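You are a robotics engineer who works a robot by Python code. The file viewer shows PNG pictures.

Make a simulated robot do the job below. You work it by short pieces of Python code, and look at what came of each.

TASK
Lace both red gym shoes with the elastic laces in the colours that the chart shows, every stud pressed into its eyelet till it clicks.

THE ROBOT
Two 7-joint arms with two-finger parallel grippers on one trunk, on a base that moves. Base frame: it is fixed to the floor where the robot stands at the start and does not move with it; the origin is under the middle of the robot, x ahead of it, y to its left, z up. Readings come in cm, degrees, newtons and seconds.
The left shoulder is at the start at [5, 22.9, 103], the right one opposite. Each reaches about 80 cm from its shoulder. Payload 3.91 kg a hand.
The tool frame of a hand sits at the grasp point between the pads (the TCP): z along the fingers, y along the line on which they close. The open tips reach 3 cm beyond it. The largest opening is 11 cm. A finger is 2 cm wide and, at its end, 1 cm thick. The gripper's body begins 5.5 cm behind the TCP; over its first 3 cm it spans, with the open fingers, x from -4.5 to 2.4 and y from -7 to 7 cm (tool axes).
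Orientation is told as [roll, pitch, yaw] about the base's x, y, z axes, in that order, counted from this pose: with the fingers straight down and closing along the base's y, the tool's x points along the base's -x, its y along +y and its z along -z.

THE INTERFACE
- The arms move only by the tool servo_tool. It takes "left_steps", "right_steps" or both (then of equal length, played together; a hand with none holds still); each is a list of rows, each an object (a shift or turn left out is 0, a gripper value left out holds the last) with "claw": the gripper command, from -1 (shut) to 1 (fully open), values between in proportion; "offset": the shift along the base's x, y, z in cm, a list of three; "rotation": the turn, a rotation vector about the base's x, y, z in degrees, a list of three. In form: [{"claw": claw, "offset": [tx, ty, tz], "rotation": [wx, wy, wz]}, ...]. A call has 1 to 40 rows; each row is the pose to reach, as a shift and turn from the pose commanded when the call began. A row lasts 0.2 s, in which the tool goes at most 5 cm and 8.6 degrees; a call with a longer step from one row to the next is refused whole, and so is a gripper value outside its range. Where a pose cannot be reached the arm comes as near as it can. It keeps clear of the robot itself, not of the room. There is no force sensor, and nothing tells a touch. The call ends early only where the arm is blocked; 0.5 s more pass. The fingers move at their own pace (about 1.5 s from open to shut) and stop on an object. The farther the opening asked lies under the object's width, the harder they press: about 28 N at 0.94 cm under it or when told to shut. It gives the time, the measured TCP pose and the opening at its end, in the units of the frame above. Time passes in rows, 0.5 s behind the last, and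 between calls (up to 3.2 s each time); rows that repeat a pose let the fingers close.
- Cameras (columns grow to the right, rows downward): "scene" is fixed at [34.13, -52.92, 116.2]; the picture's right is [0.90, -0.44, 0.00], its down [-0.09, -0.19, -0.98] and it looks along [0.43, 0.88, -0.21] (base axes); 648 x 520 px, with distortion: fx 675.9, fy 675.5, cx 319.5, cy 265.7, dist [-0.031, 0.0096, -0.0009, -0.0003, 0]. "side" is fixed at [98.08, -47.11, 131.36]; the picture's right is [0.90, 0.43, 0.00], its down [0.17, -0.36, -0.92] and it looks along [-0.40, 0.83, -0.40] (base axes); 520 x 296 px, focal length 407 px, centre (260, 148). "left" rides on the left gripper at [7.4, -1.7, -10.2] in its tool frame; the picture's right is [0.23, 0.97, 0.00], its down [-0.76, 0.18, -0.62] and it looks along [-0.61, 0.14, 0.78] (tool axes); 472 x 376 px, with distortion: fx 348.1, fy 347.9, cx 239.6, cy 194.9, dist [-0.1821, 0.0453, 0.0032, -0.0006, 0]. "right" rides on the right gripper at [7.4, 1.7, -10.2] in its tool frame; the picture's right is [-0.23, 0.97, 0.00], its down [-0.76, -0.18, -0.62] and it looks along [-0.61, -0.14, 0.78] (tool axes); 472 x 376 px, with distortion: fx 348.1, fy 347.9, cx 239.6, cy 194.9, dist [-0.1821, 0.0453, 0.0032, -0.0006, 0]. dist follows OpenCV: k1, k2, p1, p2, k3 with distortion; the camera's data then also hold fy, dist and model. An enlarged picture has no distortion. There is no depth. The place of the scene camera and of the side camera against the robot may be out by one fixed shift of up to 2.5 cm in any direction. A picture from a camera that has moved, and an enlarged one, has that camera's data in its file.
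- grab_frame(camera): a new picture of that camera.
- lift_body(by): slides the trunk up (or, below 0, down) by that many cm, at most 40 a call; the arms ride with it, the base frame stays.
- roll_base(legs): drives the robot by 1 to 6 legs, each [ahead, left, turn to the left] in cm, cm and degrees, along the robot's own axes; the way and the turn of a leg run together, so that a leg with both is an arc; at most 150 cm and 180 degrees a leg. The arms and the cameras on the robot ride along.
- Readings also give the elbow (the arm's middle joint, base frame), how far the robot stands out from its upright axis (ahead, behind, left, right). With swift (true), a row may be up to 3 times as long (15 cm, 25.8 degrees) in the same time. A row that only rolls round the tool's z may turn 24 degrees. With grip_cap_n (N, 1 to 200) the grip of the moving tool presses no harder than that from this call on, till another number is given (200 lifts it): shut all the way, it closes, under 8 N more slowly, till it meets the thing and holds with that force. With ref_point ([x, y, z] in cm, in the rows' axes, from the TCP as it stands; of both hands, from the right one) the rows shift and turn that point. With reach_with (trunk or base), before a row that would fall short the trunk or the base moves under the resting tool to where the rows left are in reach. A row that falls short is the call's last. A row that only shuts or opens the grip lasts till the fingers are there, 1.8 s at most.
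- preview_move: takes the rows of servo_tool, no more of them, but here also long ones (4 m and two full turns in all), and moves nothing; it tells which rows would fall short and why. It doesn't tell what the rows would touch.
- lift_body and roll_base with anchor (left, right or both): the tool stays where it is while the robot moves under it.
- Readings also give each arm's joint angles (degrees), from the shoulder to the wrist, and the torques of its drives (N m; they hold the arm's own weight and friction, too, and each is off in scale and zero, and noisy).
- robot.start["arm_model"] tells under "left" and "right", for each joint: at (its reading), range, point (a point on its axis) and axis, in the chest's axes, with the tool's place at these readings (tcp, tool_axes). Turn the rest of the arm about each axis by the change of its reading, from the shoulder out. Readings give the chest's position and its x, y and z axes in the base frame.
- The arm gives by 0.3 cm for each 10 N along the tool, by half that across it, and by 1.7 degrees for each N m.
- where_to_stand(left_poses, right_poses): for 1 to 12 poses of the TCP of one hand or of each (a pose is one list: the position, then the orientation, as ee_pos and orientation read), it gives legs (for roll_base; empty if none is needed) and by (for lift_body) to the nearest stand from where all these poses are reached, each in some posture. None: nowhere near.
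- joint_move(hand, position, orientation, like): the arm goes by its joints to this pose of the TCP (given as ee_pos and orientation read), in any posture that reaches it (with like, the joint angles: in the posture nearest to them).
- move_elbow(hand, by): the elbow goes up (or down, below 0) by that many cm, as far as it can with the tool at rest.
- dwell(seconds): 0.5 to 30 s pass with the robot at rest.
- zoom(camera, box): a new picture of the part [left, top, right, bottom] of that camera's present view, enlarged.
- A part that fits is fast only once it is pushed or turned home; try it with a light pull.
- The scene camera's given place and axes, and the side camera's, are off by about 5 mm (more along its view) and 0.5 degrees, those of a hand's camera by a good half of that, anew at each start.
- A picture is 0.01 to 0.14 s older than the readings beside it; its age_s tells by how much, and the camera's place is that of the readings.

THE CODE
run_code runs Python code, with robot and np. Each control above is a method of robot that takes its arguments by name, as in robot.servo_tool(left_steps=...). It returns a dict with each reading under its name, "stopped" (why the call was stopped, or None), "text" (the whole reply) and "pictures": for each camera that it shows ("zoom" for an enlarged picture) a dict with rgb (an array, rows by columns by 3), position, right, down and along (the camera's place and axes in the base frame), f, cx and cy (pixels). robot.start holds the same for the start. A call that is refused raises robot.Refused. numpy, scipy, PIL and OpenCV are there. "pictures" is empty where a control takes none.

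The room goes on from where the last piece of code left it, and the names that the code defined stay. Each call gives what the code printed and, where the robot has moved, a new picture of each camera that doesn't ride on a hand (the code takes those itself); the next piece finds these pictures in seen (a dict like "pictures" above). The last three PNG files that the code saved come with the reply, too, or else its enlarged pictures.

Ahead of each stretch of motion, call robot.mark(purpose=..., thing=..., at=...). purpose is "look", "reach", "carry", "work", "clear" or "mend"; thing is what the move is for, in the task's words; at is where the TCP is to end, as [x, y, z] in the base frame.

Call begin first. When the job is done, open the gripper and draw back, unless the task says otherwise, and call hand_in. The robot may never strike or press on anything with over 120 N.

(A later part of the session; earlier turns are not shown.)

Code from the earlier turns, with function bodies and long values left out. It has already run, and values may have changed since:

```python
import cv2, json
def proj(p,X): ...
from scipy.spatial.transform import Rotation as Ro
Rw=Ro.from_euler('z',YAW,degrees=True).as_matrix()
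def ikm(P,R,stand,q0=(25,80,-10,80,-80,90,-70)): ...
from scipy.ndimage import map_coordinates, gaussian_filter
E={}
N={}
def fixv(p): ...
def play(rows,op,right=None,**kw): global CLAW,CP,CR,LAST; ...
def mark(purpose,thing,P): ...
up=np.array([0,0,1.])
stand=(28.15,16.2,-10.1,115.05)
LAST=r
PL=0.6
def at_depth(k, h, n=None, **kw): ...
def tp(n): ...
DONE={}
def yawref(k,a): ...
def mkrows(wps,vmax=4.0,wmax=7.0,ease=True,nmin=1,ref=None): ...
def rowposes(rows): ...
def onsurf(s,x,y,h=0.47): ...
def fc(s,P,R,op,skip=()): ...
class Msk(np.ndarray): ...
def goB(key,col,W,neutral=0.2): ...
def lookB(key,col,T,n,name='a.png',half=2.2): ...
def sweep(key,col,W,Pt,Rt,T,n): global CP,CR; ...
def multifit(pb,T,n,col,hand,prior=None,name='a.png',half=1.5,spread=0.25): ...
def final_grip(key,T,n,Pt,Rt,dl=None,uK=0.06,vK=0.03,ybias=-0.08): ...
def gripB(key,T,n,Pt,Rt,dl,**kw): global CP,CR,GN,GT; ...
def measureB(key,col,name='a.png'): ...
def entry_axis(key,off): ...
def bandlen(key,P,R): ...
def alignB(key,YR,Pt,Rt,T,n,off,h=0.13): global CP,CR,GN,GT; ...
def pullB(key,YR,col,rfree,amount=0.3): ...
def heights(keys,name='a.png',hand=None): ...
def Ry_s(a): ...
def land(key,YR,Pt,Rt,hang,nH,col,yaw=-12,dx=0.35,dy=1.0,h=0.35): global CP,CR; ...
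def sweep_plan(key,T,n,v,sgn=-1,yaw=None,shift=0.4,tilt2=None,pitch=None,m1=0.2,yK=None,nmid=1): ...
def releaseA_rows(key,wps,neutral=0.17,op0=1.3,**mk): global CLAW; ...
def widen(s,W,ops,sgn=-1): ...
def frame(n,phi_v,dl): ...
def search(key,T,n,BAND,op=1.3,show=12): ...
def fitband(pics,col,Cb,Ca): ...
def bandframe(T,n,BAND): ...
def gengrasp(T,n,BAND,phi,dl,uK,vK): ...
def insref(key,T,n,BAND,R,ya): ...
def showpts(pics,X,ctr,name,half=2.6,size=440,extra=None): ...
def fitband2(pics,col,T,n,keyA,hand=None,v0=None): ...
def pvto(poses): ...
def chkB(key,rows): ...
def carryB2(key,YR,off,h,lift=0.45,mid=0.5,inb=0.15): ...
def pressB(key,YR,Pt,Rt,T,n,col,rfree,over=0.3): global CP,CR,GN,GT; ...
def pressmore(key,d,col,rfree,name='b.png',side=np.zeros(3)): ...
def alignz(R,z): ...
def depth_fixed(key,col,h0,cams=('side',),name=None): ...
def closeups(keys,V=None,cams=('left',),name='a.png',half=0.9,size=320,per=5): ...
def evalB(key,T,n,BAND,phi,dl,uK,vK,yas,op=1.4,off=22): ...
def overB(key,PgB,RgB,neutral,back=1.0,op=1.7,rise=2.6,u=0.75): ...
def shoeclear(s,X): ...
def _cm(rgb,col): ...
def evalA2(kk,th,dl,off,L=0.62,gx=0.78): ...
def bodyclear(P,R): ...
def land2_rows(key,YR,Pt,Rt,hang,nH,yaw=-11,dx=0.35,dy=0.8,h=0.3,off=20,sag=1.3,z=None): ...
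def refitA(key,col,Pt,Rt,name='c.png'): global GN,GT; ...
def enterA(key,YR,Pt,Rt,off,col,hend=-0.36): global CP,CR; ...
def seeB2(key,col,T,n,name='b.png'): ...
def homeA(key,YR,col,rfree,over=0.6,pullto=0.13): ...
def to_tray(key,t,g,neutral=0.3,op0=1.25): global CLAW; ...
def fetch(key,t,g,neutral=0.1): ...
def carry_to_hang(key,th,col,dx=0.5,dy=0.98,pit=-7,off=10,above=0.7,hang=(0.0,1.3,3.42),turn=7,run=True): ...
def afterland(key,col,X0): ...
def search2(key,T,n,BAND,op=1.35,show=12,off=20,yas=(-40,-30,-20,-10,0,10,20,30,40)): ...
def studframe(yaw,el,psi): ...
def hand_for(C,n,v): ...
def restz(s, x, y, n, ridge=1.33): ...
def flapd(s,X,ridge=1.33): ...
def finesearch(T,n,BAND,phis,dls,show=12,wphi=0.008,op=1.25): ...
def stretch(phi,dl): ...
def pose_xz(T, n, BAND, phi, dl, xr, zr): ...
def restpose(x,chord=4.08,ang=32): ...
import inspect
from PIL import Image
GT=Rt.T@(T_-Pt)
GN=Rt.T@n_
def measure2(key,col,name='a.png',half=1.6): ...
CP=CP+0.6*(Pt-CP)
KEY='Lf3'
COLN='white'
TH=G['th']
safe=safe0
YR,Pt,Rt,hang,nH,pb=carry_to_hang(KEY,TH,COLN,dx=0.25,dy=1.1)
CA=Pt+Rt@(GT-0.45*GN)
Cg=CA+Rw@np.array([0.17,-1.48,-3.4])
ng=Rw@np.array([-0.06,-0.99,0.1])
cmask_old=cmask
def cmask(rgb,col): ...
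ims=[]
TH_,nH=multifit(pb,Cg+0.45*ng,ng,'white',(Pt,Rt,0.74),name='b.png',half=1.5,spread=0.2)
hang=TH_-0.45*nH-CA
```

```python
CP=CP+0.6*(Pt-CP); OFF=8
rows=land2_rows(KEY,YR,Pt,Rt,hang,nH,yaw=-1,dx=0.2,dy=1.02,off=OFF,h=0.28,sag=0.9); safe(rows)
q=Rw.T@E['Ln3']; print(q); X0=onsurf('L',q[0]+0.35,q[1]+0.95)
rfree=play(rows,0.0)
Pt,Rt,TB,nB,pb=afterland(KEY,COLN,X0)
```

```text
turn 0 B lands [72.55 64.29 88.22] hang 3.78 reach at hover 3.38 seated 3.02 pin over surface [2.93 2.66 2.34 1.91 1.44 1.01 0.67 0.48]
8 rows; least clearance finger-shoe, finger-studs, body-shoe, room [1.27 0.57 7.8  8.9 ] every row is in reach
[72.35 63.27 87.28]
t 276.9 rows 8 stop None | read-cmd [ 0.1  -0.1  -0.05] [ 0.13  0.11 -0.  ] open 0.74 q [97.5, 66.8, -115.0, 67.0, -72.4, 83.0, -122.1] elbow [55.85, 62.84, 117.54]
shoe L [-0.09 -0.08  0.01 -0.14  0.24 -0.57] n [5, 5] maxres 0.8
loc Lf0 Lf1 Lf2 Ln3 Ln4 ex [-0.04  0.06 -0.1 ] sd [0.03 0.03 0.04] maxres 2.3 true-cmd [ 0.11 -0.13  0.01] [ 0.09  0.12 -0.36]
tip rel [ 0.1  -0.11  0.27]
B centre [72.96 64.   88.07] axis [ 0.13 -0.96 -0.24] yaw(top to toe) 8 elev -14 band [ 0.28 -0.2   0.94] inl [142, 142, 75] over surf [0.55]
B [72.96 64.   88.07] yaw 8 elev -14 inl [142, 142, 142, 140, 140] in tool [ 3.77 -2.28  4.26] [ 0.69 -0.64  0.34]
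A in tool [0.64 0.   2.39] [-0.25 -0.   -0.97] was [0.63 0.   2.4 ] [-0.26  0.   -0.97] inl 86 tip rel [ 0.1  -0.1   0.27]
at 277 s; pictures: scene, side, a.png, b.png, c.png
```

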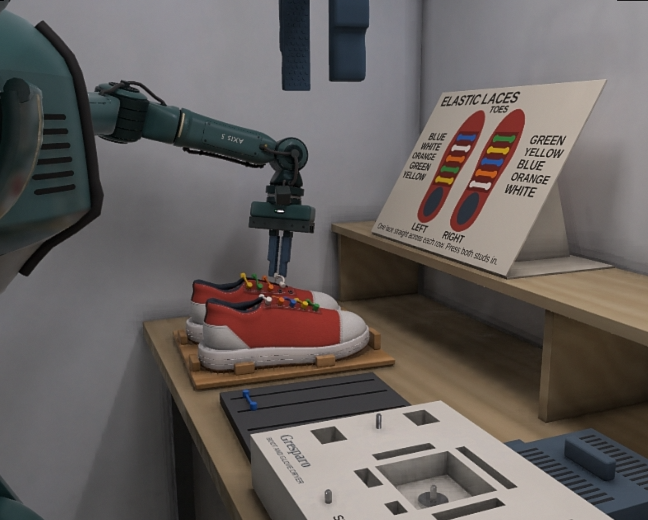

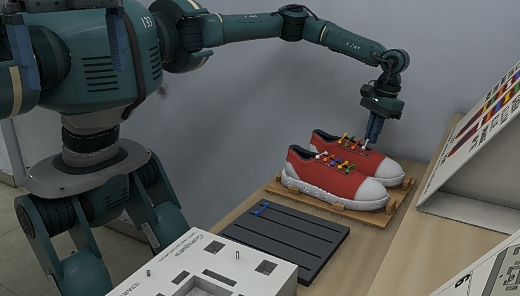

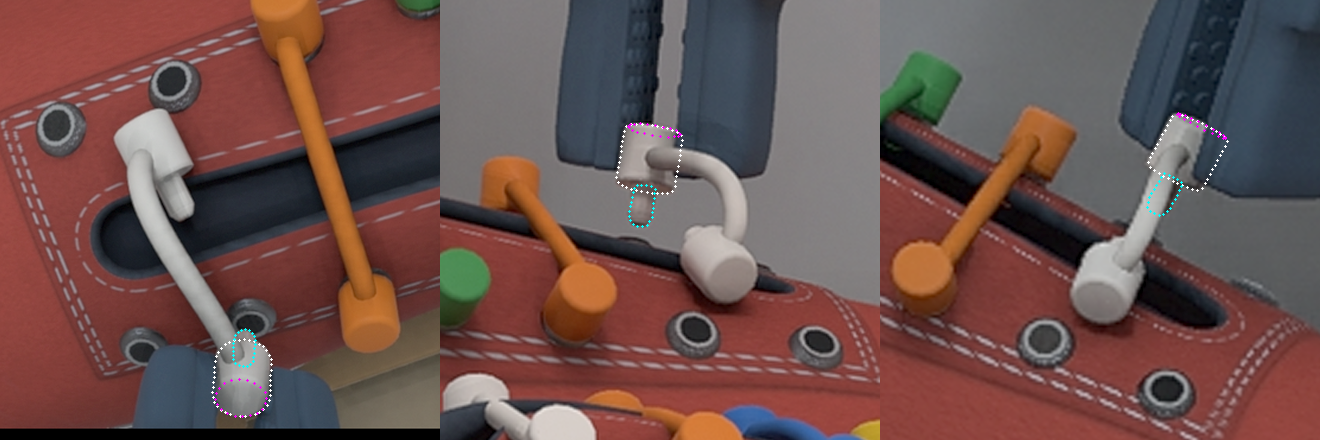

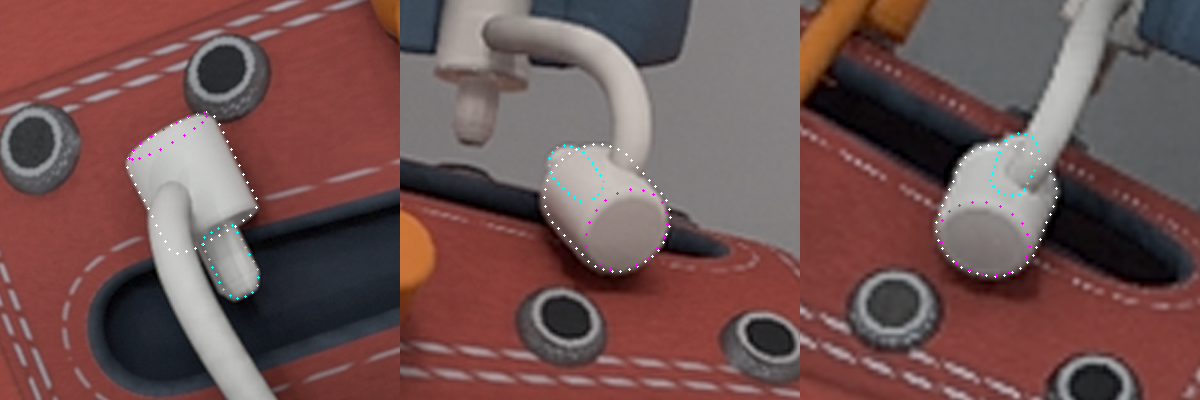

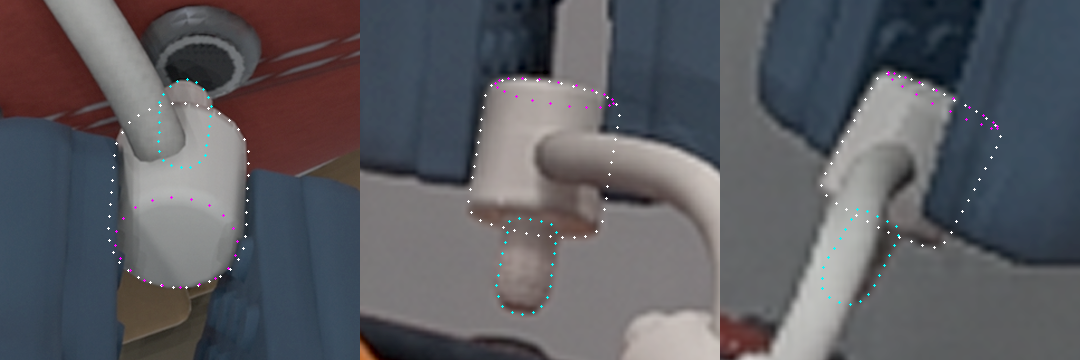

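```python
enterA(KEY,YR,Pt,Rt,OFF,COLN)
Pt,Rt,TB,nB,pb=seeB2(KEY,COLN,TB,nB)
```

```text
{'R': 11.0, 'L': 7.5, 'Rbox': 10.5, 'Lbox': 7.5, 'wall': 5.4, 'shelf': 9.9, 'dryer': 50.6} [0.34, 0.45, 0.26, 0.99]
t 278.3 rows 3 stop None | read-cmd [-0.09  0.09  0.12] [-0.27 -0.44  0.25] open 0.74 q [93.2, 67.4, -112.2, 60.6, -63.1, 83.5, -130.3] elbow [55.58, 63.18, 116.96]
shoe L [-0.09 -0.08  0.   -0.14  0.24 -0.56] n [5, 5] maxres 0.8
loc Lf0 Lf1 Lf2 Ln3 Ln4 ex [-0.08  0.04 -0.14] sd [0.03 0.03 0.04] maxres 2.1 true-cmd [0.05 0.09 0.13] [-0.47 -0.32  0.06]
B [72.98 64.04 88.1 ] yaw 9 elev -10 inl [154, 153, 153, 153, 153] in tool [ 3.53 -2.37  4.32] [ 0.65 -0.63  0.42]
A underside by hand [ 0.02 -0.01  0.41]
at 278 s; pictures: scene, side, b.png
```

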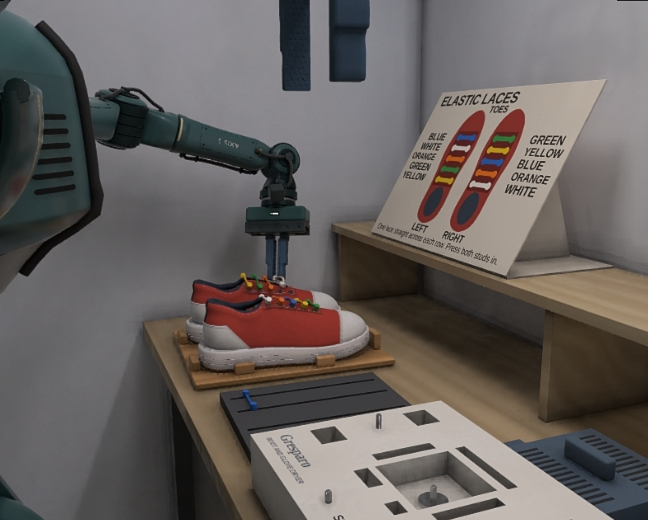

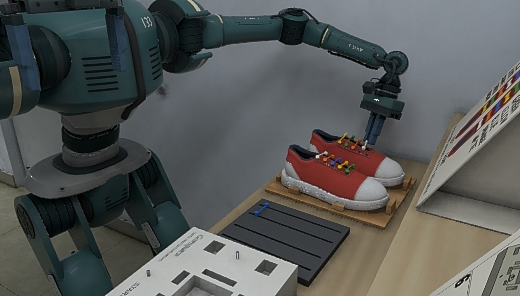

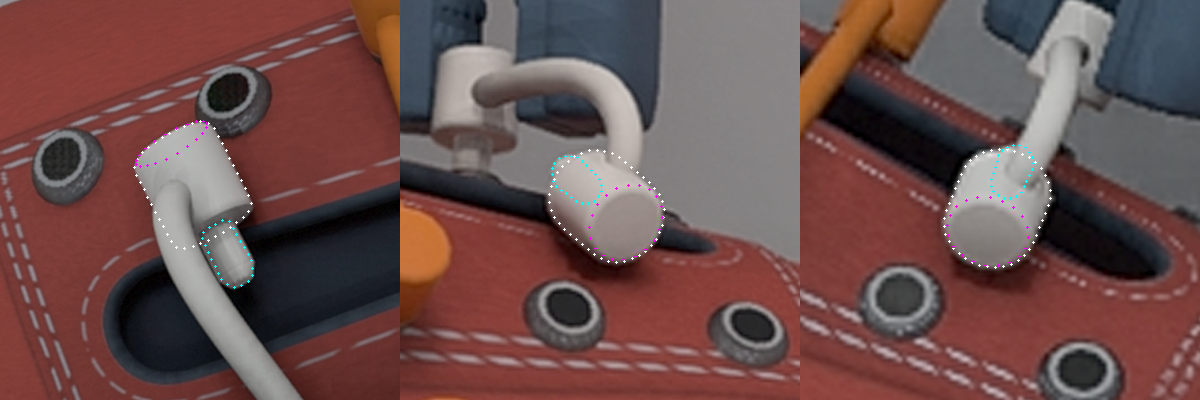

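```python
give=homeA(KEY,YR,COLN,rfree,over=0.64,pullto=0.1)
Pt,Rt,TB,nB,pb=seeB2(KEY,COLN,TB,nB)
```

```text
t 279.1 rows 3 stop None | read-cmd [0.11 0.19 0.48] [-0.03 -0.62  0.54] open 0.74 q [92.8, 67.7, -112.1, 61.7, -63.4, 82.5, -129.6] elbow [55.58, 62.98, 116.4]
shoe L [-0.09 -0.09  0.   -0.15  0.25 -0.57] n [5, 5] maxres 0.8
  press: give 0.59 F -10.7 underside [ 0.02 -0.01 -0.05]
t 279.8 rows 2 stop None | read-cmd [-0.1   0.18 -0.22] [-0.24 -0.08  0.35] open 0.74 q [92.9, 67.7, -112.1, 61.3, -63.5, 83.1, -129.9] elbow [55.58, 62.98, 116.4]
shoe L [-0.12  0.04  0.02 -0.15  0.15 -0.24] n [5, 4] maxres 0.8
  pull: give -0.07 F 1.1 underside [ 0.01 -0.01 -0.03] eyelet came 0.07
shoe L [-0.13  0.04  0.02 -0.14  0.15 -0.1 ] n [4, 4] maxres 0.7
loc Lf0 Lf1 Ln2 Lf2 Ln3 Ln4 ex [-0.04 -0.05 -0.1 ] sd [0.03 0.03 0.04] maxres 2.3 true-cmd [-0.08  0.08 -0.1 ] [-0.24 -0.11  0.03]
B [73.27 63.76 87.91] yaw 36 elev -2 inl [123, 51, 48, 47, 41] in tool [ 3.37 -3.01  4.04] [ 0.35 -0.92  0.19]
A underside by hand [ 0.01 -0.01 -0.03]
at 280 s; pictures: scene, side, a.png, b.png
```

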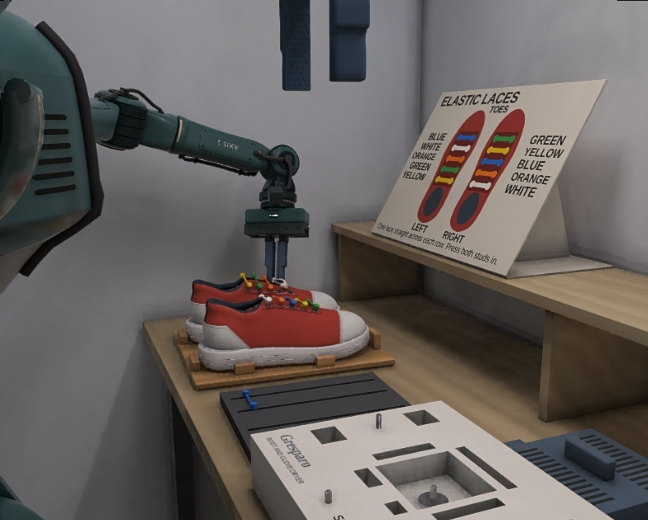

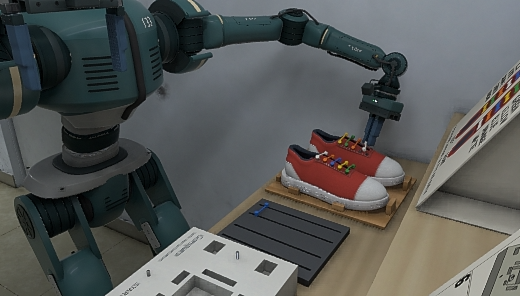

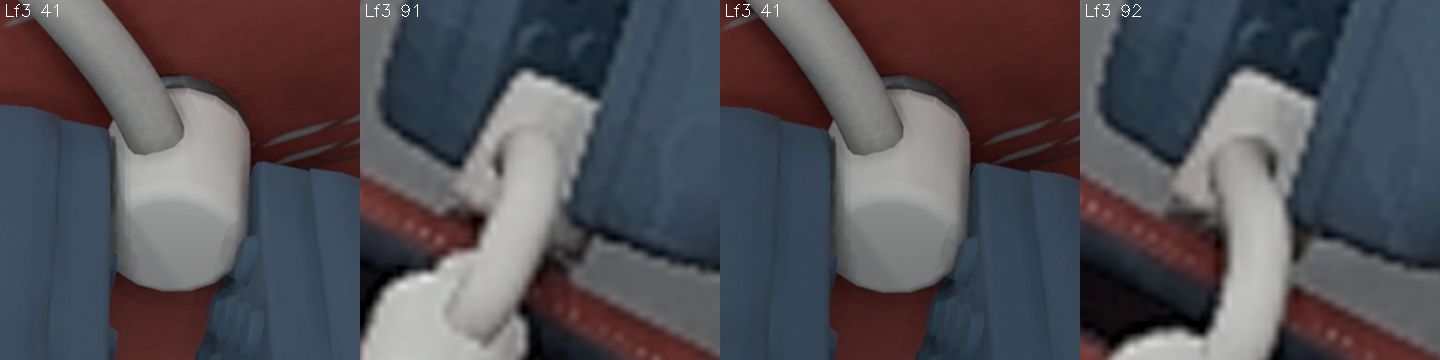

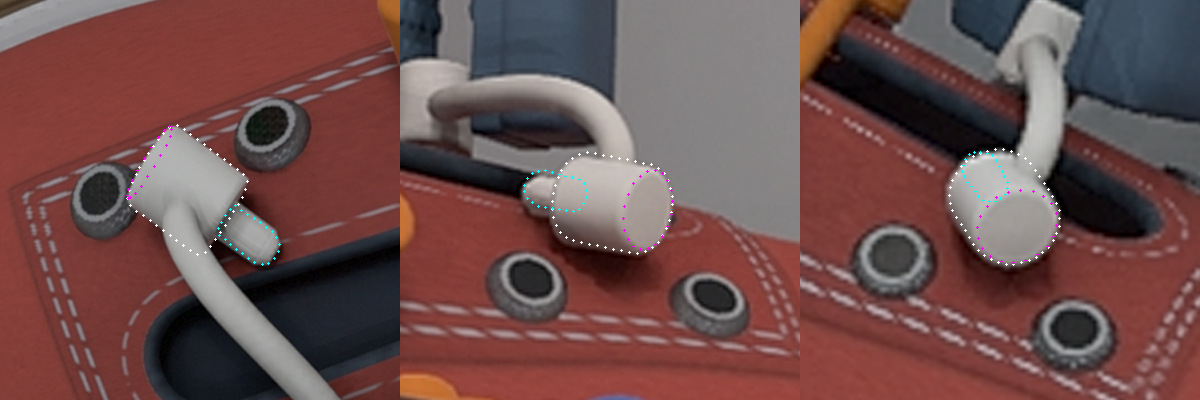

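```python
DONE[KEY]=COLN
hand=(Pt,Rt,LAST['left_opening'])
TB,nB=multifit(pb,TB,nB,COLN,hand,name=None,spread=0.1)
BAND=fitband2(pb,COLN,TB,nB,'Lf3',hand,v0=up); print(Rw.T@bandframe(TB,nB,BAND)[0])
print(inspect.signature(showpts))
for ph,dl in [(0,64),(15,64),(25,64),(35,64),(45,64),(25,55)]:
    P,R=evalB('Ln3',TB,nB,BAND,ph,dl,-0.66,0,[-25-ph],op=1.7); print('   ',bodyclear(P,R),ikm(P,R,stand,LAST['left_joint angles'])[0])
```

```text
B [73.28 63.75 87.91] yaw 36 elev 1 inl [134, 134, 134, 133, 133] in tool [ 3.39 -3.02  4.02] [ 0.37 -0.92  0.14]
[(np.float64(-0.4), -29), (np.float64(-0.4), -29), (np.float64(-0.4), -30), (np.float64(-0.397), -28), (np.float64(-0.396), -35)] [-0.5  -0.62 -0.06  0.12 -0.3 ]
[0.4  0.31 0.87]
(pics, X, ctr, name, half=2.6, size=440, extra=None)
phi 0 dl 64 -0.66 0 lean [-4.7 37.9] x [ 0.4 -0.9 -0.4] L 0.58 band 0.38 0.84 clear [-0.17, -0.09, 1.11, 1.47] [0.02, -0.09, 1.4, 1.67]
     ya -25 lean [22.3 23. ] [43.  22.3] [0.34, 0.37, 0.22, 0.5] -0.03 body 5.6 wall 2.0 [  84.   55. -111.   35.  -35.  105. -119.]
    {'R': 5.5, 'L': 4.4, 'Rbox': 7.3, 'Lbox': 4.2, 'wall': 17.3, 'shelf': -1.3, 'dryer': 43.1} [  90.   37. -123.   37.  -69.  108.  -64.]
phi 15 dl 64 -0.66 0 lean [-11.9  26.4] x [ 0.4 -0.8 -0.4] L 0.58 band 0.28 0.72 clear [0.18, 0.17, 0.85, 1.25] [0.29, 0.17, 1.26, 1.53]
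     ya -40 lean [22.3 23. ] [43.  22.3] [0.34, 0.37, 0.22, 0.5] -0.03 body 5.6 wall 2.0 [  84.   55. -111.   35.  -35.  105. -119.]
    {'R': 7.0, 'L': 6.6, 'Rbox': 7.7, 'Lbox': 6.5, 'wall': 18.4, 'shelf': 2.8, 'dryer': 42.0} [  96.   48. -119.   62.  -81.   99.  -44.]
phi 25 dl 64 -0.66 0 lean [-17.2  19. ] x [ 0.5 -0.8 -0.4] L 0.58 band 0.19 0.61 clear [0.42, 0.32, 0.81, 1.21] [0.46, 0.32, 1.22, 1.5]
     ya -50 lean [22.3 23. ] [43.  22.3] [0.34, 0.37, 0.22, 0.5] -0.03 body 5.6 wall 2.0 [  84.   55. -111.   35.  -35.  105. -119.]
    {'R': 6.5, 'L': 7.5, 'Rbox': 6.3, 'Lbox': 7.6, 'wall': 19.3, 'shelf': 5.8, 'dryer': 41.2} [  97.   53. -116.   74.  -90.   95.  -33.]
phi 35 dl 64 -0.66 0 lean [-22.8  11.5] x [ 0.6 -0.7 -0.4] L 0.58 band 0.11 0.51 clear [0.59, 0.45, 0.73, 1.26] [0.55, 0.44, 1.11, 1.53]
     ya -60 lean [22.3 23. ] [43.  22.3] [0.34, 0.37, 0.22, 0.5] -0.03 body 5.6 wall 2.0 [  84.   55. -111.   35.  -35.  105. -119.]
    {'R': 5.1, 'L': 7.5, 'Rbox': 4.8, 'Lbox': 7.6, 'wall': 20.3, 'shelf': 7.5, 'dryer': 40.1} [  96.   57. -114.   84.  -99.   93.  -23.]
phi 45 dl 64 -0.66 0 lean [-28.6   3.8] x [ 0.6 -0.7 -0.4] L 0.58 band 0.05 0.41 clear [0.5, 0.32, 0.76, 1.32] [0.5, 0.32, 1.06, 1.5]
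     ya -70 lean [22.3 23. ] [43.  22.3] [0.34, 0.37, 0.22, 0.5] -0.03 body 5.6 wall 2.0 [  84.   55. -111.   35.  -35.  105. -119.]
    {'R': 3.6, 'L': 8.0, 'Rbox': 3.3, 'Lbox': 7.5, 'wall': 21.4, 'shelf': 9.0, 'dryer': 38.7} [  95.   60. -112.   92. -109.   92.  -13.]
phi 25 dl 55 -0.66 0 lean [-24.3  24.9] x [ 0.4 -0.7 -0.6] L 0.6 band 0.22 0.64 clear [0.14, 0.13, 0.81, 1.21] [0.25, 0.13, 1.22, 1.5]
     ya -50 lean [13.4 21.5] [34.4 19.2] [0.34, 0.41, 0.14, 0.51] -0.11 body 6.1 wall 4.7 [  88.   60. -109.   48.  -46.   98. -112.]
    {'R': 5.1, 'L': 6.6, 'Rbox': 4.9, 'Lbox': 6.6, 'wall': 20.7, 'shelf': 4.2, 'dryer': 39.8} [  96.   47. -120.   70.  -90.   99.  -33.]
at 280 s; pictures: none, as the robot has not moved
```

```python
def insB(key,P,R,T,n,effs,offs,extra=0):
    gt=R.T@(T-P); gn=R.T@n
    if extra: 
        gn2=Ro.from_euler('y',-extra,degrees=True).as_matrix()@gn; gt=gt-0.3*gn+0.3*gn2; gn=gn2
    other=key[0]+'f'+key[2]
    for eff in effs:
        Y=yawref(key,eff); P2,R2=at_depth(key,-PL-0.08,roll_ref=Y,gt=gt,gn=gn); b2=bodyclear(P2,R2)
        s='dl %.0f eff %d seat %s open %.2f shelf %.1f |'%(np.degrees(np.arctan2(gn[0],-gn[2])),eff,fc('L',P2,R2,0.74,(key,)),fc('L',P2,R2,1.15,(key,))[2],b2['shelf'])
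        for off in offs:
            P1,R1=at_depth(key,0.15,n=entry_axis(key,off),roll_ref=Y,gt=gt,gn=gn); b1=bodyclear(P1,R1)
            s+=' off %d: chord %.2f wall %.1f q6 %d;'%(off,np.linalg.norm(P1+R1@(gt-0.45*gn)-E[other]-0.45*N[other]),b1['wall'],ikm(P1,R1,stand,LAST['left_joint angles'])[0][5])
        print(s)
for ph,dl in [(18,62),(22,60),(22,57)]:
    P,R=evalB('Ln3',TB,nB,BAND,ph,dl,-0.66,0,[],op=1.5); print('   ',bodyclear(P,R))
    insB('Ln3',P,R,TB,nB,(-20,-25,-29),(10,16)); insB('Ln3',P,R,TB,nB,(-20,-25),(10,16),extra=5)
```

```text
phi 18 dl 62 -0.66 0 lean [-15.1  25.4] x [ 0.4 -0.8 -0.4] L 0.58 band 0.26 0.6 clear [0.24, 0.18, 0.91, 1.28] [0.33, 0.18, 1.24, 1.52]
    {'R': 6.8, 'L': 6.7, 'Rbox': 6.9, 'Lbox': 6.7, 'wall': 19.0, 'shelf': 3.3, 'dryer': 41.5}
dl 62 eff -20 seat [0.34, 0.38, 0.21, 0.51] open 0.01 shelf 5.0 | off 10: chord 4.69 wall 6.8 q6 101; off 16: chord 4.59 wall 4.8 q6 104;
dl 62 eff -25 seat [0.34, 0.38, 0.22, 0.58] open 0.06 shelf 3.4 | off 10: chord 4.69 wall 7.3 q6 105; off 16: chord 4.59 wall 5.2 q6 109;
dl 62 eff -29 seat [0.34, 0.39, 0.24, 0.59] open 0.10 shelf 2.2 | off 10: chord 4.69 wall 7.7 q6 109; off 16: chord 4.59 wall 5.8 q6 114;
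dl 67 eff -20 seat [0.34, 0.36, 0.23, 0.5] open 0.03 shelf 4.9 | off 10: chord 4.69 wall 5.1 q6 104; off 16: chord 4.59 wall 3.2 q6 108;
dl 67 eff -25 seat [0.34, 0.36, 0.24, 0.58] open 0.08 shelf 3.2 | off 10: chord 4.69 wall 5.6 q6 110; off 16: chord 4.59 wall 3.8 q6 115;
phi 22 dl 60 -0.66 0 lean [-18.8  23.7] x [ 0.5 -0.8 -0.5] L 0.6 band 0.23 0.56 clear [0.28, 0.2, 0.89, 1.27] [0.36, 0.2, 1.23, 1.51]
    {'R': 6.2, 'L': 7.0, 'Rbox': 6.1, 'Lbox': 7.0, 'wall': 19.6, 'shelf': 4.2, 'dryer': 40.9}
dl 60 eff -20 seat [0.34, 0.39, 0.19, 0.51] open -0.01 shelf 5.1 | off 10: chord 4.69 wall 7.5 q6 100; off 16: chord 4.59 wall 5.4 q6 102;
dl 60 eff -25 seat [0.34, 0.39, 0.2, 0.58] open 0.05 shelf 3.6 | off 10: chord 4.69 wall 8.0 q6 104; off 16: chord 4.59 wall 5.9 q6 107;
dl 60 eff -29 seat [0.34, 0.41, 0.22, 0.59] open 0.08 shelf 2.4 | off 10: chord 4.69 wall 8.4 q6 108; off 16: chord 4.59 wall 6.4 q6 111;
dl 65 eff -20 seat [0.34, 0.37, 0.22, 0.5] open 0.01 shelf 4.9 | off 10: chord 4.69 wall 5.8 q6 103; off 16: chord 4.59 wall 3.8 q6 106;
dl 65 eff -25 seat [0.34, 0.38, 0.22, 0.58] open 0.06 shelf 3.3 | off 10: chord 4.69 wall 6.3 q6 108; off 16: chord 4.59 wall 4.4 q6 112;
phi 22 dl 57 -0.66 0 lean [-21.2  25.7] x [ 0.4 -0.7 -0.5] L 0.6 band 0.24 0.57 clear [0.18, 0.14, 0.89, 1.27] [0.28, 0.14, 1.23, 1.51]
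    {'R': 5.8, 'L': 6.6, 'Rbox': 5.6, 'Lbox': 6.6, 'wall': 20.1, 'shelf': 3.7, 'dryer': 40.4}
dl 57 eff -20 seat [0.34, 0.4, 0.17, 0.51] open -0.04 shelf 5.3 | off 10: chord 4.69 wall 8.6 q6 98; off 16: chord 4.59 wall 6.4 q6 100;
dl 57 eff -25 seat [0.34, 0.41, 0.19, 0.58] open 0.02 shelf 3.8 | off 10: chord 4.69 wall 9.1 q6 102; off 16: chord 4.59 wall 6.9 q6 104;
dl 57 eff -29 seat [0.34, 0.43, 0.19, 0.58] open 0.04 shelf 2.7 | off 10: chord 4.69 wall 9.5 q6 105; off 16: chord 4.59 wall 7.4 q6 108;
dl 62 eff -20 seat [0.34, 0.39, 0.19, 0.5] open -0.01 shelf 5.0 | off 10: chord 4.69 wall 6.8 q6 101; off 16: chord 4.59 wall 4.8 q6 104;
dl 62 eff -25 seat [0.34, 0.39, 0.2, 0.57] open 0.05 shelf 3.4 | off 10: chord 4.69 wall 7.3 q6 105; off 16: chord 4.59 wall 5.3 q6 109;
at 280 s; pictures: none, as the robot has not moved
```

```python
PgB,RgB=gengrasp(TB,nB,BAND,21,60,-0.66,0)
rows,op=overB('Lf3',PgB,RgB,0.15,op=1.55)
print([min(bodyclear(P,R).values()) for P,R in rowposes(rows)])
```

```text
to band/free stud [0.04, 0.28, 0.52, 1.14, 1.31, 1.27, 1.17, 1.08, 0.93, 0.81, 0.8, 0.89, 1.03, 1.19, 1.31, 1.22, 1.03, 0.78, 0.56]
19 rows; least clearance finger-shoe, finger-studs, body-shoe, room [0.32 0.19 6.7  3.5 ] every row is in reach
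[5.6, 5.6, 5.2, 4.9, 5.0, 5.6, 6.8, 8.2, 7.5, 7.7, 8.1, 7.7, 7.0, 6.2, 5.6, 5.0, 4.4, 3.9, 3.5]
at 280 s; pictures: scene, side
```

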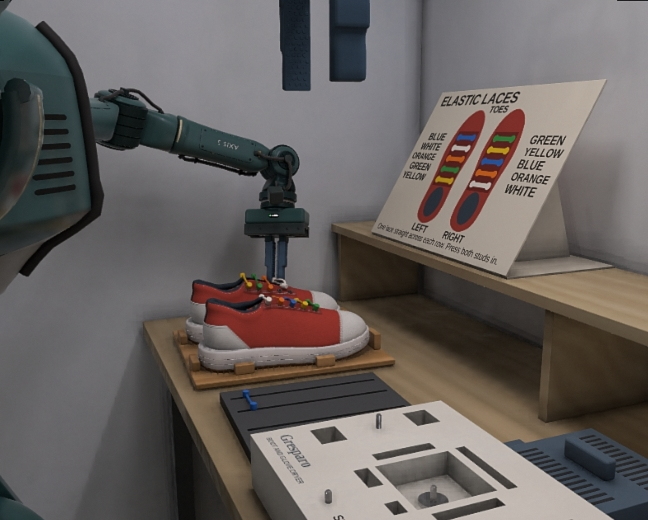

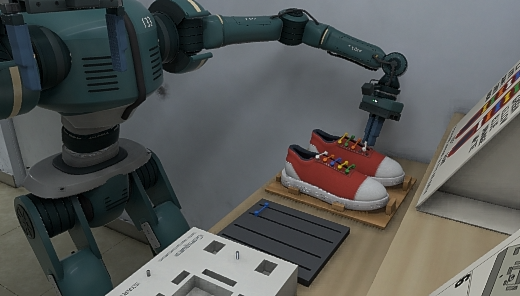

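```python
mark('reach','white lace: its second stud',PgB)
play(rows,op); KEY='Ln3'
Pt,Rt,TB,nB,v,pb=lookB(KEY,COLN,TB,nB)
```

```text
t 284.3 rows 19 stop None | read-cmd [-0.25 -0.13 -0.11] [ 0.22 -0.29  0.02] open 1.67 q [99.7, 46.2, -127.3, 67.7, -81.3, 93.5, -36.8] elbow [63.11, 54.83, 119.29]
shoe L [-0.11  0.06  0.01 -0.15  0.21 -0.12] n [5, 2] maxres 0.8
loc Ln0 Lf1 Ln3 Rf3 Rf4 ex [-0.02 -0.   -0.06] sd [0.03 0.03 0.05] maxres 2.8 true-cmd [-0.13 -0.   -0.1 ] [ 0.05 -0.39 -0.08]
B [73.31 63.79 87.86] yaw 38 elev -2 band [0.36 0.25 0.9 ] inl 52 in tool [-0.43 -0.15  3.6 ] [ 0.89 -0.04 -0.46]
at 284 s; pictures: scene, side, a.png
```

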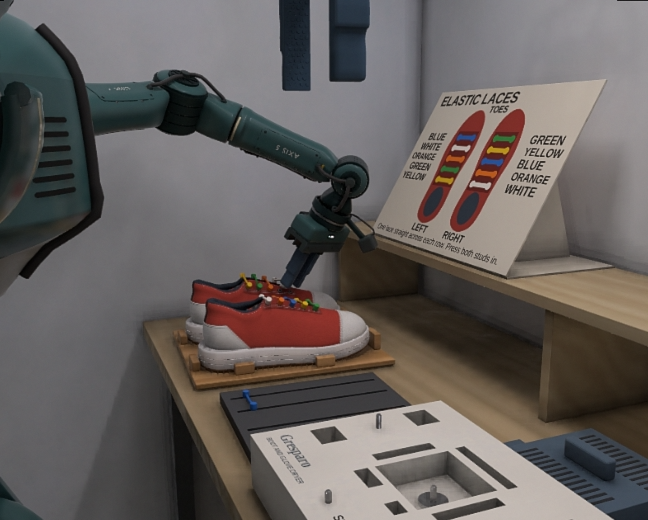

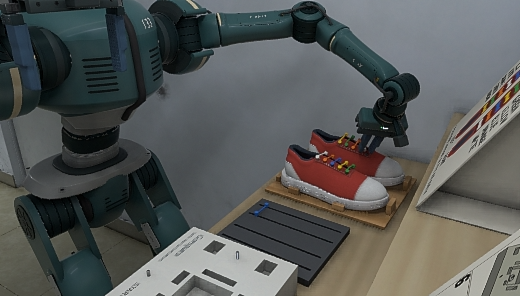

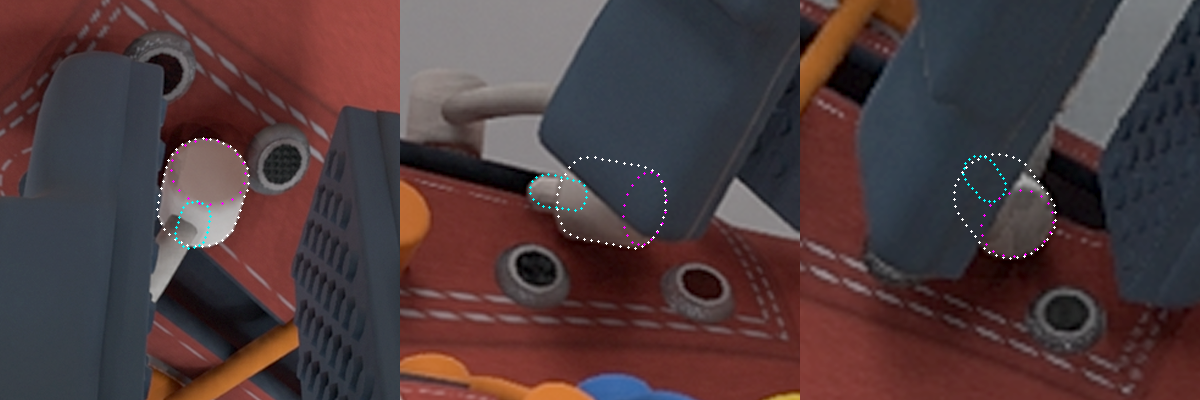

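```python
P,R,gt,g=final_grip(KEY,TB,nB,Pt,Rt,61,uK=0.23,vK=0,ybias=-0.13)
c=fc('L',P,R,1.6); assert min(c)>0.1,c
gripB(KEY,TB,nB,Pt,Rt,61,uK=0.23,vK=0,ybias=-0.13)
Pt,Rt,T_,n_,pb,e=measureB(KEY,COLN)
YR=yawref(KEY,-23)
wps,ref=carryB2(KEY,YR,18,0.26,lift=0.4,mid=0.55); rows,op=mkrows(wps,vmax=0.8,ref=ref); o=chkB(KEY,rows); safe(rows,(KEY,))
```

```text
delta 63 -> 61 shift [-0.02 -0.13  0.94] contact 0.6 clear [0.16, 0.13, 0.84, 1.22]
delta 63 -> 61 shift [-0.02 -0.13  0.94] contact 0.6 clear [0.16, 0.13, 0.84, 1.22]
t 285.8 rows 5 stop None | read-cmd [ 0.04  0.06 -0.04] [ 0.06 -0.   -0.02] open 0.71 q [98.5, 45.6, -127.9, 67.0, -82.0, 93.2, -37.0] elbow [63.31, 54.86, 118.52]
shoe L [-0.12  0.03  0.03 -0.1   0.12 -0.13] n [3, 2] maxres 0.7
loc Ln0 Ln1 ex [ 0.05  0.01 -0.01] sd [0.04 0.04 0.11] maxres 0.5 true-cmd [-0.03  0.11 -0.04] [ 0.03 -0.07 -0.05]
inl 16 in tool [-0.35  0.    2.63] [ 0.87 -0.   -0.49] was [-0.41  0.    2.68] [ 0.87 -0.   -0.48] tip rel [ 0.57  1.28 -0.39] axis [-54.7  92.1] eyelet [-40.9  11.3]
finger, pin-surf, pin-obst, head-surf, band
[[0.44 0.38 0.87 0.3  3.83]
 [0.67 0.5  0.89 0.49 3.94]
 [0.79 0.52 0.8  0.6  4.06]
 [0.88 0.52 0.69 0.7  4.2 ]
 [0.93 0.51 0.56 0.79 4.32]
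 [0.88 0.5  0.45 0.88 4.44]
 [0.79 0.5  0.35 0.96 4.51]
 [0.74 0.5  0.29 1.02 4.55]
 [0.68 0.49 0.24 1.05 4.57]
 [0.65 0.48 0.22 1.01 4.57]
 [0.62 0.47 0.21 0.96 4.56]
 [0.6  0.46 0.21 0.91 4.53]]
12 rows; least clearance finger-shoe, finger-studs, body-shoe, room [0.61 0.44 6.2  4.1 ] every row is in reach
at 286 s; pictures: scene, side, a.png
```

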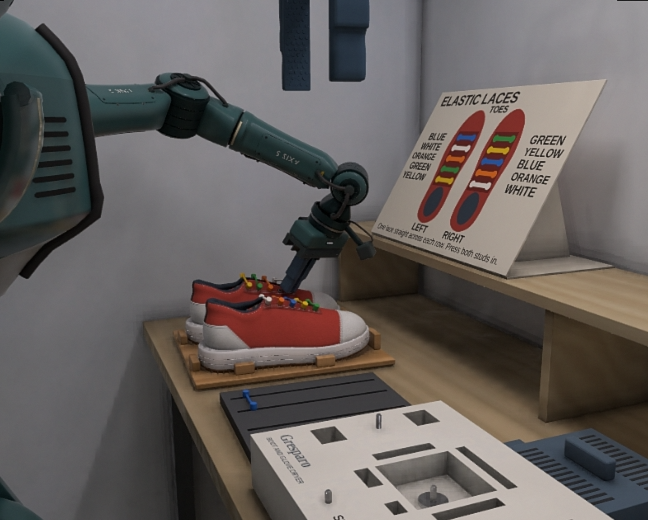

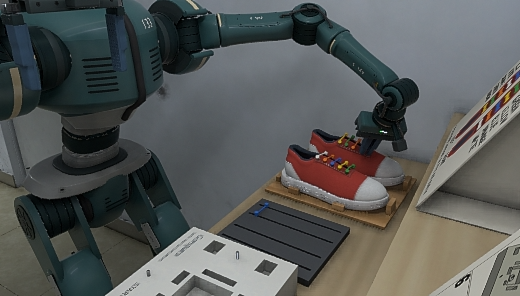

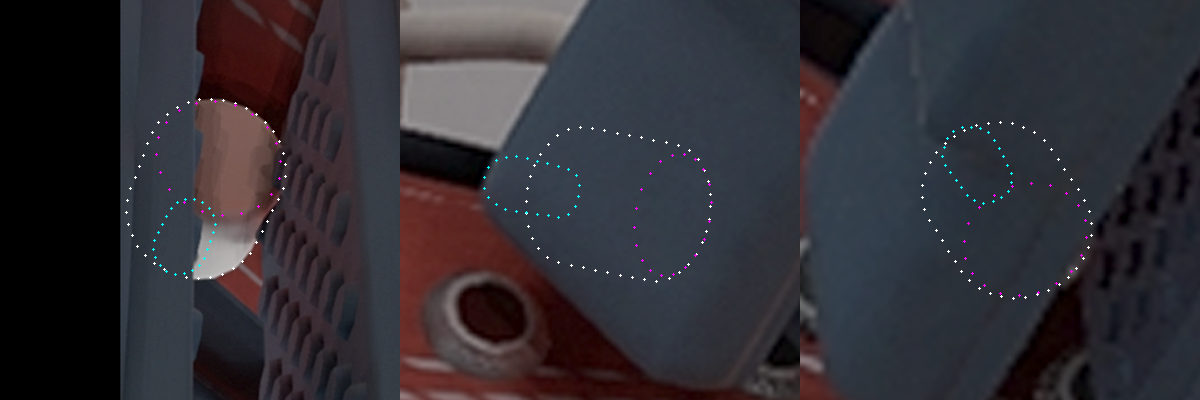

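```python
mark('carry','white lace: second stud to its eyelet',wps[-1][0])
rfree=play(rows,0.0)
Pt,Rt,T_,n_,pb,e=measureB(KEY,COLN)
```

```text
t 288.6 rows 12 stop None | read-cmd [-0.08  0.02 -0.07] [-0.25  0.17 -0.17] open 0.71 q [81.6, 51.9, -105.7, 33.8, -46.8, 107.4, -119.6] elbow [61.31, 57.08, 112.87]
shoe L [-0.11  0.05  0.01 -0.11  0.2  -0.11] n [5, 2] maxres 0.8
loc Ln0 Ln1 ex [ 0.06 -0.01 -0.05] sd [0.04 0.04 0.11] maxres 0.7 true-cmd [ 0.04  0.13 -0.07] [-0.3   0.   -0.01]
inl 63 in tool [-0.33 -0.    2.59] [ 0.86  0.01 -0.5 ] was [-0.41  0.    2.68] [ 0.87 -0.   -0.48] tip rel [0.06 0.21 0.27] axis [-21.6   6.9] eyelet [-40.8  11.4]
at 289 s; pictures: scene, side, a.png
```

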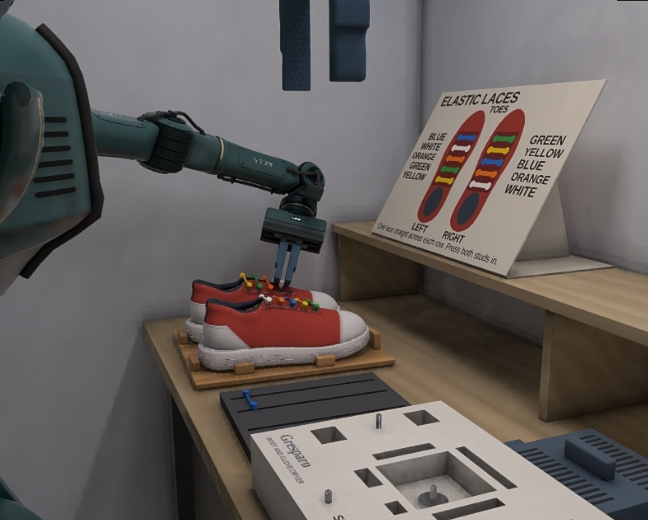

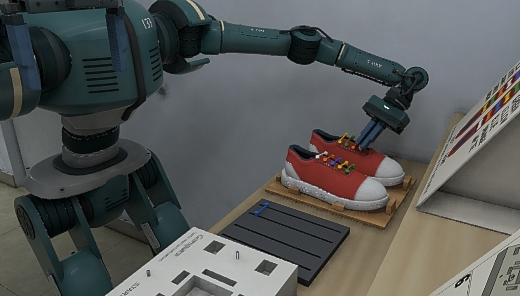

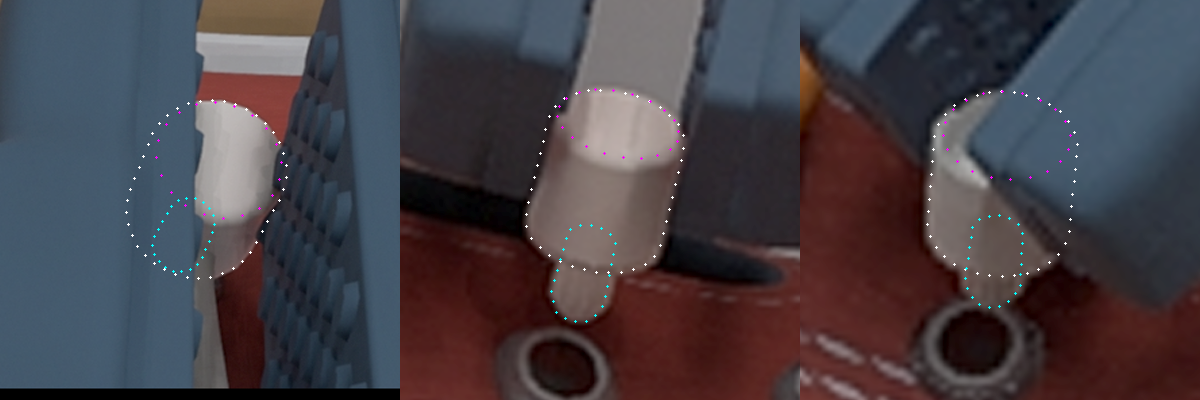

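```python
rfree=alignB(KEY,YR,Pt,Rt,T_,n_,off=16,h=0.12)
Pt,Rt,T_,n_,pb,e=measureB(KEY,COLN)
```

```text
band 4.47 -> 4.57 [0.82, 0.88, 0.41, 0.66] {'R': 8.8, 'L': 6.2, 'Rbox': 7.8, 'Lbox': 5.1, 'wall': 5.7, 'shelf': 4.4, 'dryer': 49.8}
t 289.2 rows 1 stop None | read-cmd [-0.06 -0.1   0.  ] [ 0.22  0.28 -0.46] open 0.71 q [83.2, 52.9, -106.8, 38.3, -49.4, 105.0, -116.2] elbow [60.77, 57.7, 113.74]
shoe L [-0.11  0.06  0.01 -0.1   0.24 -0.17] n [4, 2] maxres 0.7
loc Ln0 Ln1 ex [ 0.07 -0.03 -0.04] sd [0.04 0.04 0.11] maxres 0.6 true-cmd [ 0.06 -0.02  0.05] [ 0.14  0.24 -0.27]
inl 60 in tool [-0.28  0.01  2.69] [ 0.88  0.01 -0.47] was [-0.33 -0.    2.59] [ 0.86  0.01 -0.5 ] tip rel [-0.   -0.03  0.19] axis [-27.1   6.8] eyelet [-40.9  11.4]
at 289 s; pictures: scene, side, a.png
```

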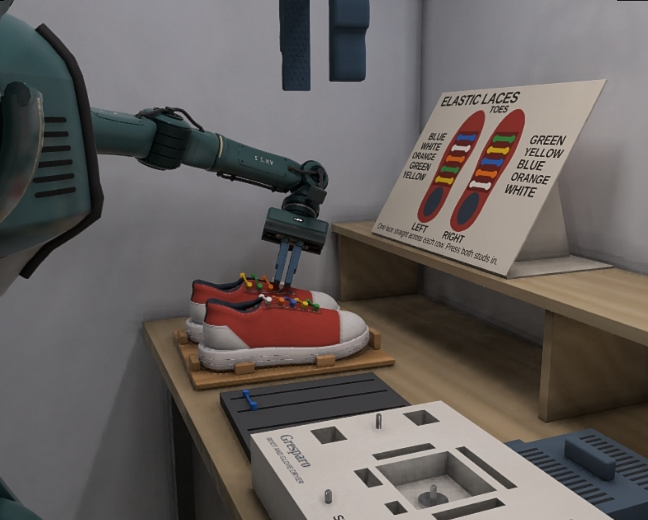

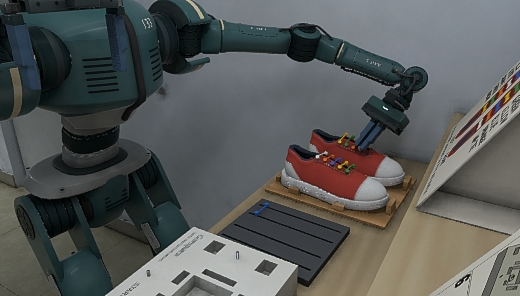

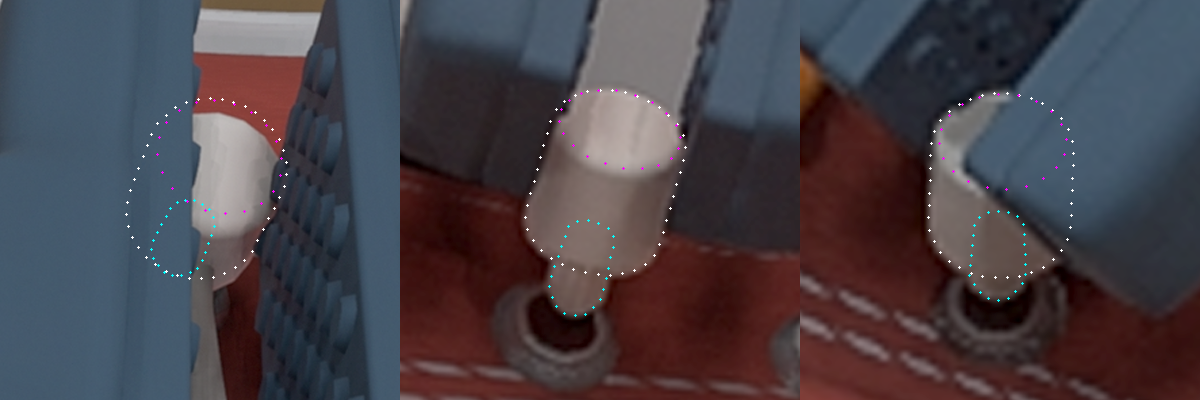

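```python
pressB(KEY,YR,Pt,Rt,T_,n_,COLN,rfree,over=0.62)
```

```text
off 14.2 end clear [0.29, 0.32, 0.23, 0.59] {'R': 8.3, 'L': 5.7, 'Rbox': 7.6, 'Lbox': 4.8, 'wall': 9.8, 'shelf': 4.0, 'dryer': 46.8}
t 290.5 rows 5 stop None | read-cmd [-0.05 -0.42  0.4 ] [-0.15 -0.33  0.02] open 0.71 q [87.4, 54.2, -110.5, 48.3, -58.2, 99.2, -103.9] elbow [60.99, 58.33, 114.92]
  press force [ 1.51  6.44 -7.82] -10.0
shoe L [-0.09  0.08  0.02 -0.08  0.16 -0.16] n [3, 3] maxres 0.8
loc Ln0 Ln1 ex [ 0.09  0.05 -0.05] sd [0.05 0.04 0.11] maxres 0.8 true-cmd [-0.01 -0.34  0.35] [-0.19 -0.34  0.13]
  underside: outline [ 0.03  0.07 -0.1 ] inl 38 by hand [-0.05 -0.05 -0.12]
at 290 s; pictures: scene, side, b.png
```

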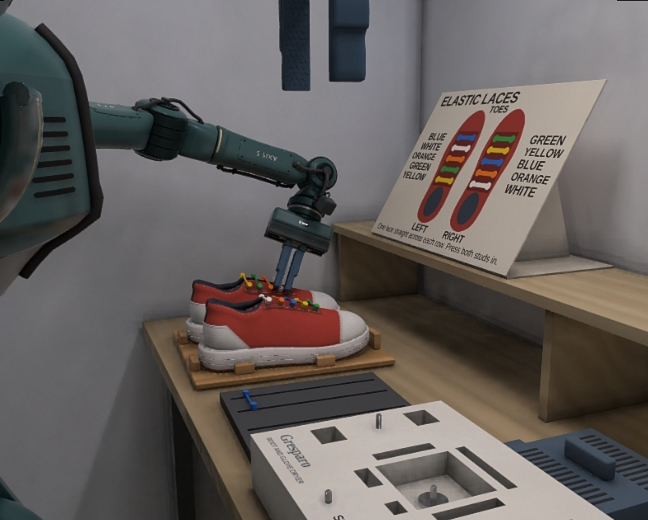

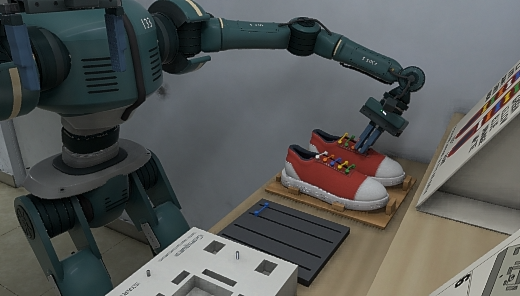

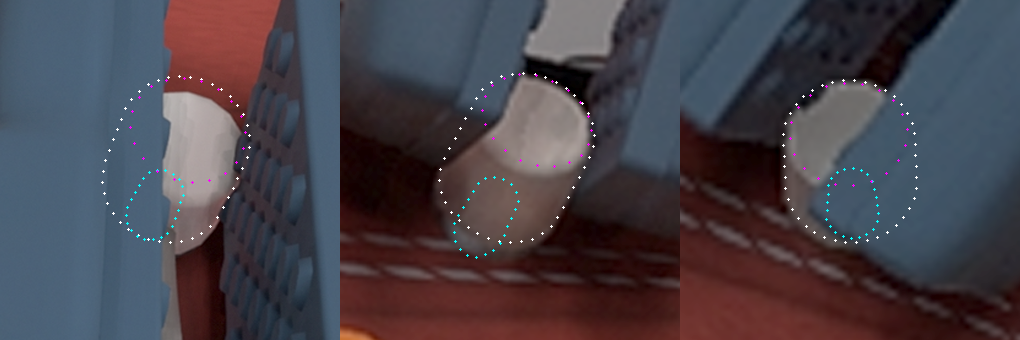

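```python
pullB(KEY,YR,COLN,rfree,amount=0.07)
DONE[KEY]=COLN
for th in (-24,-28,-31):
    for dl in (8,12,17):
        evalA2('Lf4',th,dl,10,gx=0.77)
print(tp(N['Lf4']),tp(N['Ln4']),Rw.T@E['Ln4'],Rw.T@E['Lf4'])
```

```text
t 291.3 rows 2 stop None | read-cmd [-0.18 -0.13 -0.11] [ 0.24 -0.36 -0.04] open 0.71 q [88.0, 54.7, -110.5, 50.0, -58.8, 98.8, -102.7] elbow [60.58, 58.19, 115.06]
  pull force [0.74 0.55 2.04] 1.2
shoe L [-0.1   0.08  0.03 -0.12  0.19 -0.3 ] n [3, 2] maxres 0.8
  eyelet came along by 0.01
loc Ln0 Ln1 ex [-0.02 -0.04 -0.03] sd [0.04 0.04 0.11] maxres 0.7 true-cmd [-0.1   0.06 -0.13] [ 0.19 -0.4   0.03]
  underside: outline [-0.03  0.13 -0.08] inl 29 by hand [-0.05 -0.06 -0.09]
Lf4 th -24 dl 8 [0.38, 0.61, 0.24, 0.92] 0.18 wall 5.5 L 7.5 shelf 5.9 lean [16.8 13.7] [  84.   58.  -97.   45.  -69.   96. -130.] 0.0 [ 59.  60. 113.]
Lf4 th -24 dl 12 [0.36, 0.61, 0.2, 0.89] 0.14 wall 6.9 L 7.3 shelf 6.7 lean [13.3 11.6] [  89.   61. -104.   52.  -69.   91. -126.] 0.0 [ 58.  61. 114.]
Lf4 th -24 dl 17 [0.34, 0.6, 0.14, 0.85] 0.08 wall 8.7 L 7.2 shelf 7.8 lean [9.  9.2] [  89.   64. -103.   60.  -75.   88. -121.] 0.0 [ 57.  62. 114.]
Lf4 th -28 dl 8 [0.38, 0.68, 0.33, 1.01] 0.29 wall 5.4 L 7.6 shelf 6.1 lean [17.1 13.2] [  88.   58. -105.   45.  -64.   93. -134.] 0.0 [ 59.  60. 114.]
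Lf4 th -28 dl 12 [0.36, 0.67, 0.29, 0.99] 0.25 wall 6.7 L 7.4 shelf 7.0 lean [13.8 10.9] [  89.   61. -104.   53.  -69.   90. -130.] 0.0 [ 58.  61. 114.]
Lf4 th -28 dl 17 [0.34, 0.66, 0.23, 0.95] 0.19 wall 8.5 L 7.0 shelf 8.1 lean [9.6 8.1] [  89.   65. -102.   60.  -75.   87. -125.] 0.0 [ 57.  62. 114.]
Lf4 th -31 dl 8 [0.38, 0.73, 0.4, 1.08] 0.38 wall 5.4 L 7.5 shelf 6.2 lean [17.3 12.8] [  88.   59. -105.   46.  -65.   93. -137.] 0.0 [ 59.  60. 114.]
Lf4 th -31 dl 12 [0.36, 0.72, 0.35, 1.05] 0.34 wall 6.6 L 7.5 shelf 7.2 lean [14.1 10.4] [  88.   62. -103.   53.  -69.   90. -133.] 0.0 [ 58.  61. 114.]
Lf4 th -31 dl 17 [0.34, 0.72, 0.29, 1.01] 0.28 wall 8.3 L 7.1 shelf 8.2 lean [10.   7.4] [  88.   65. -101.   61.  -75.   87. -128.] 0.0 [ 56.  62. 114.]
[23.7 18. ] [-33.   14.4] [74.23 63.44 86.96] [74.25 67.24 87.23]
at 291 s; pictures: scene, side, a.png
```

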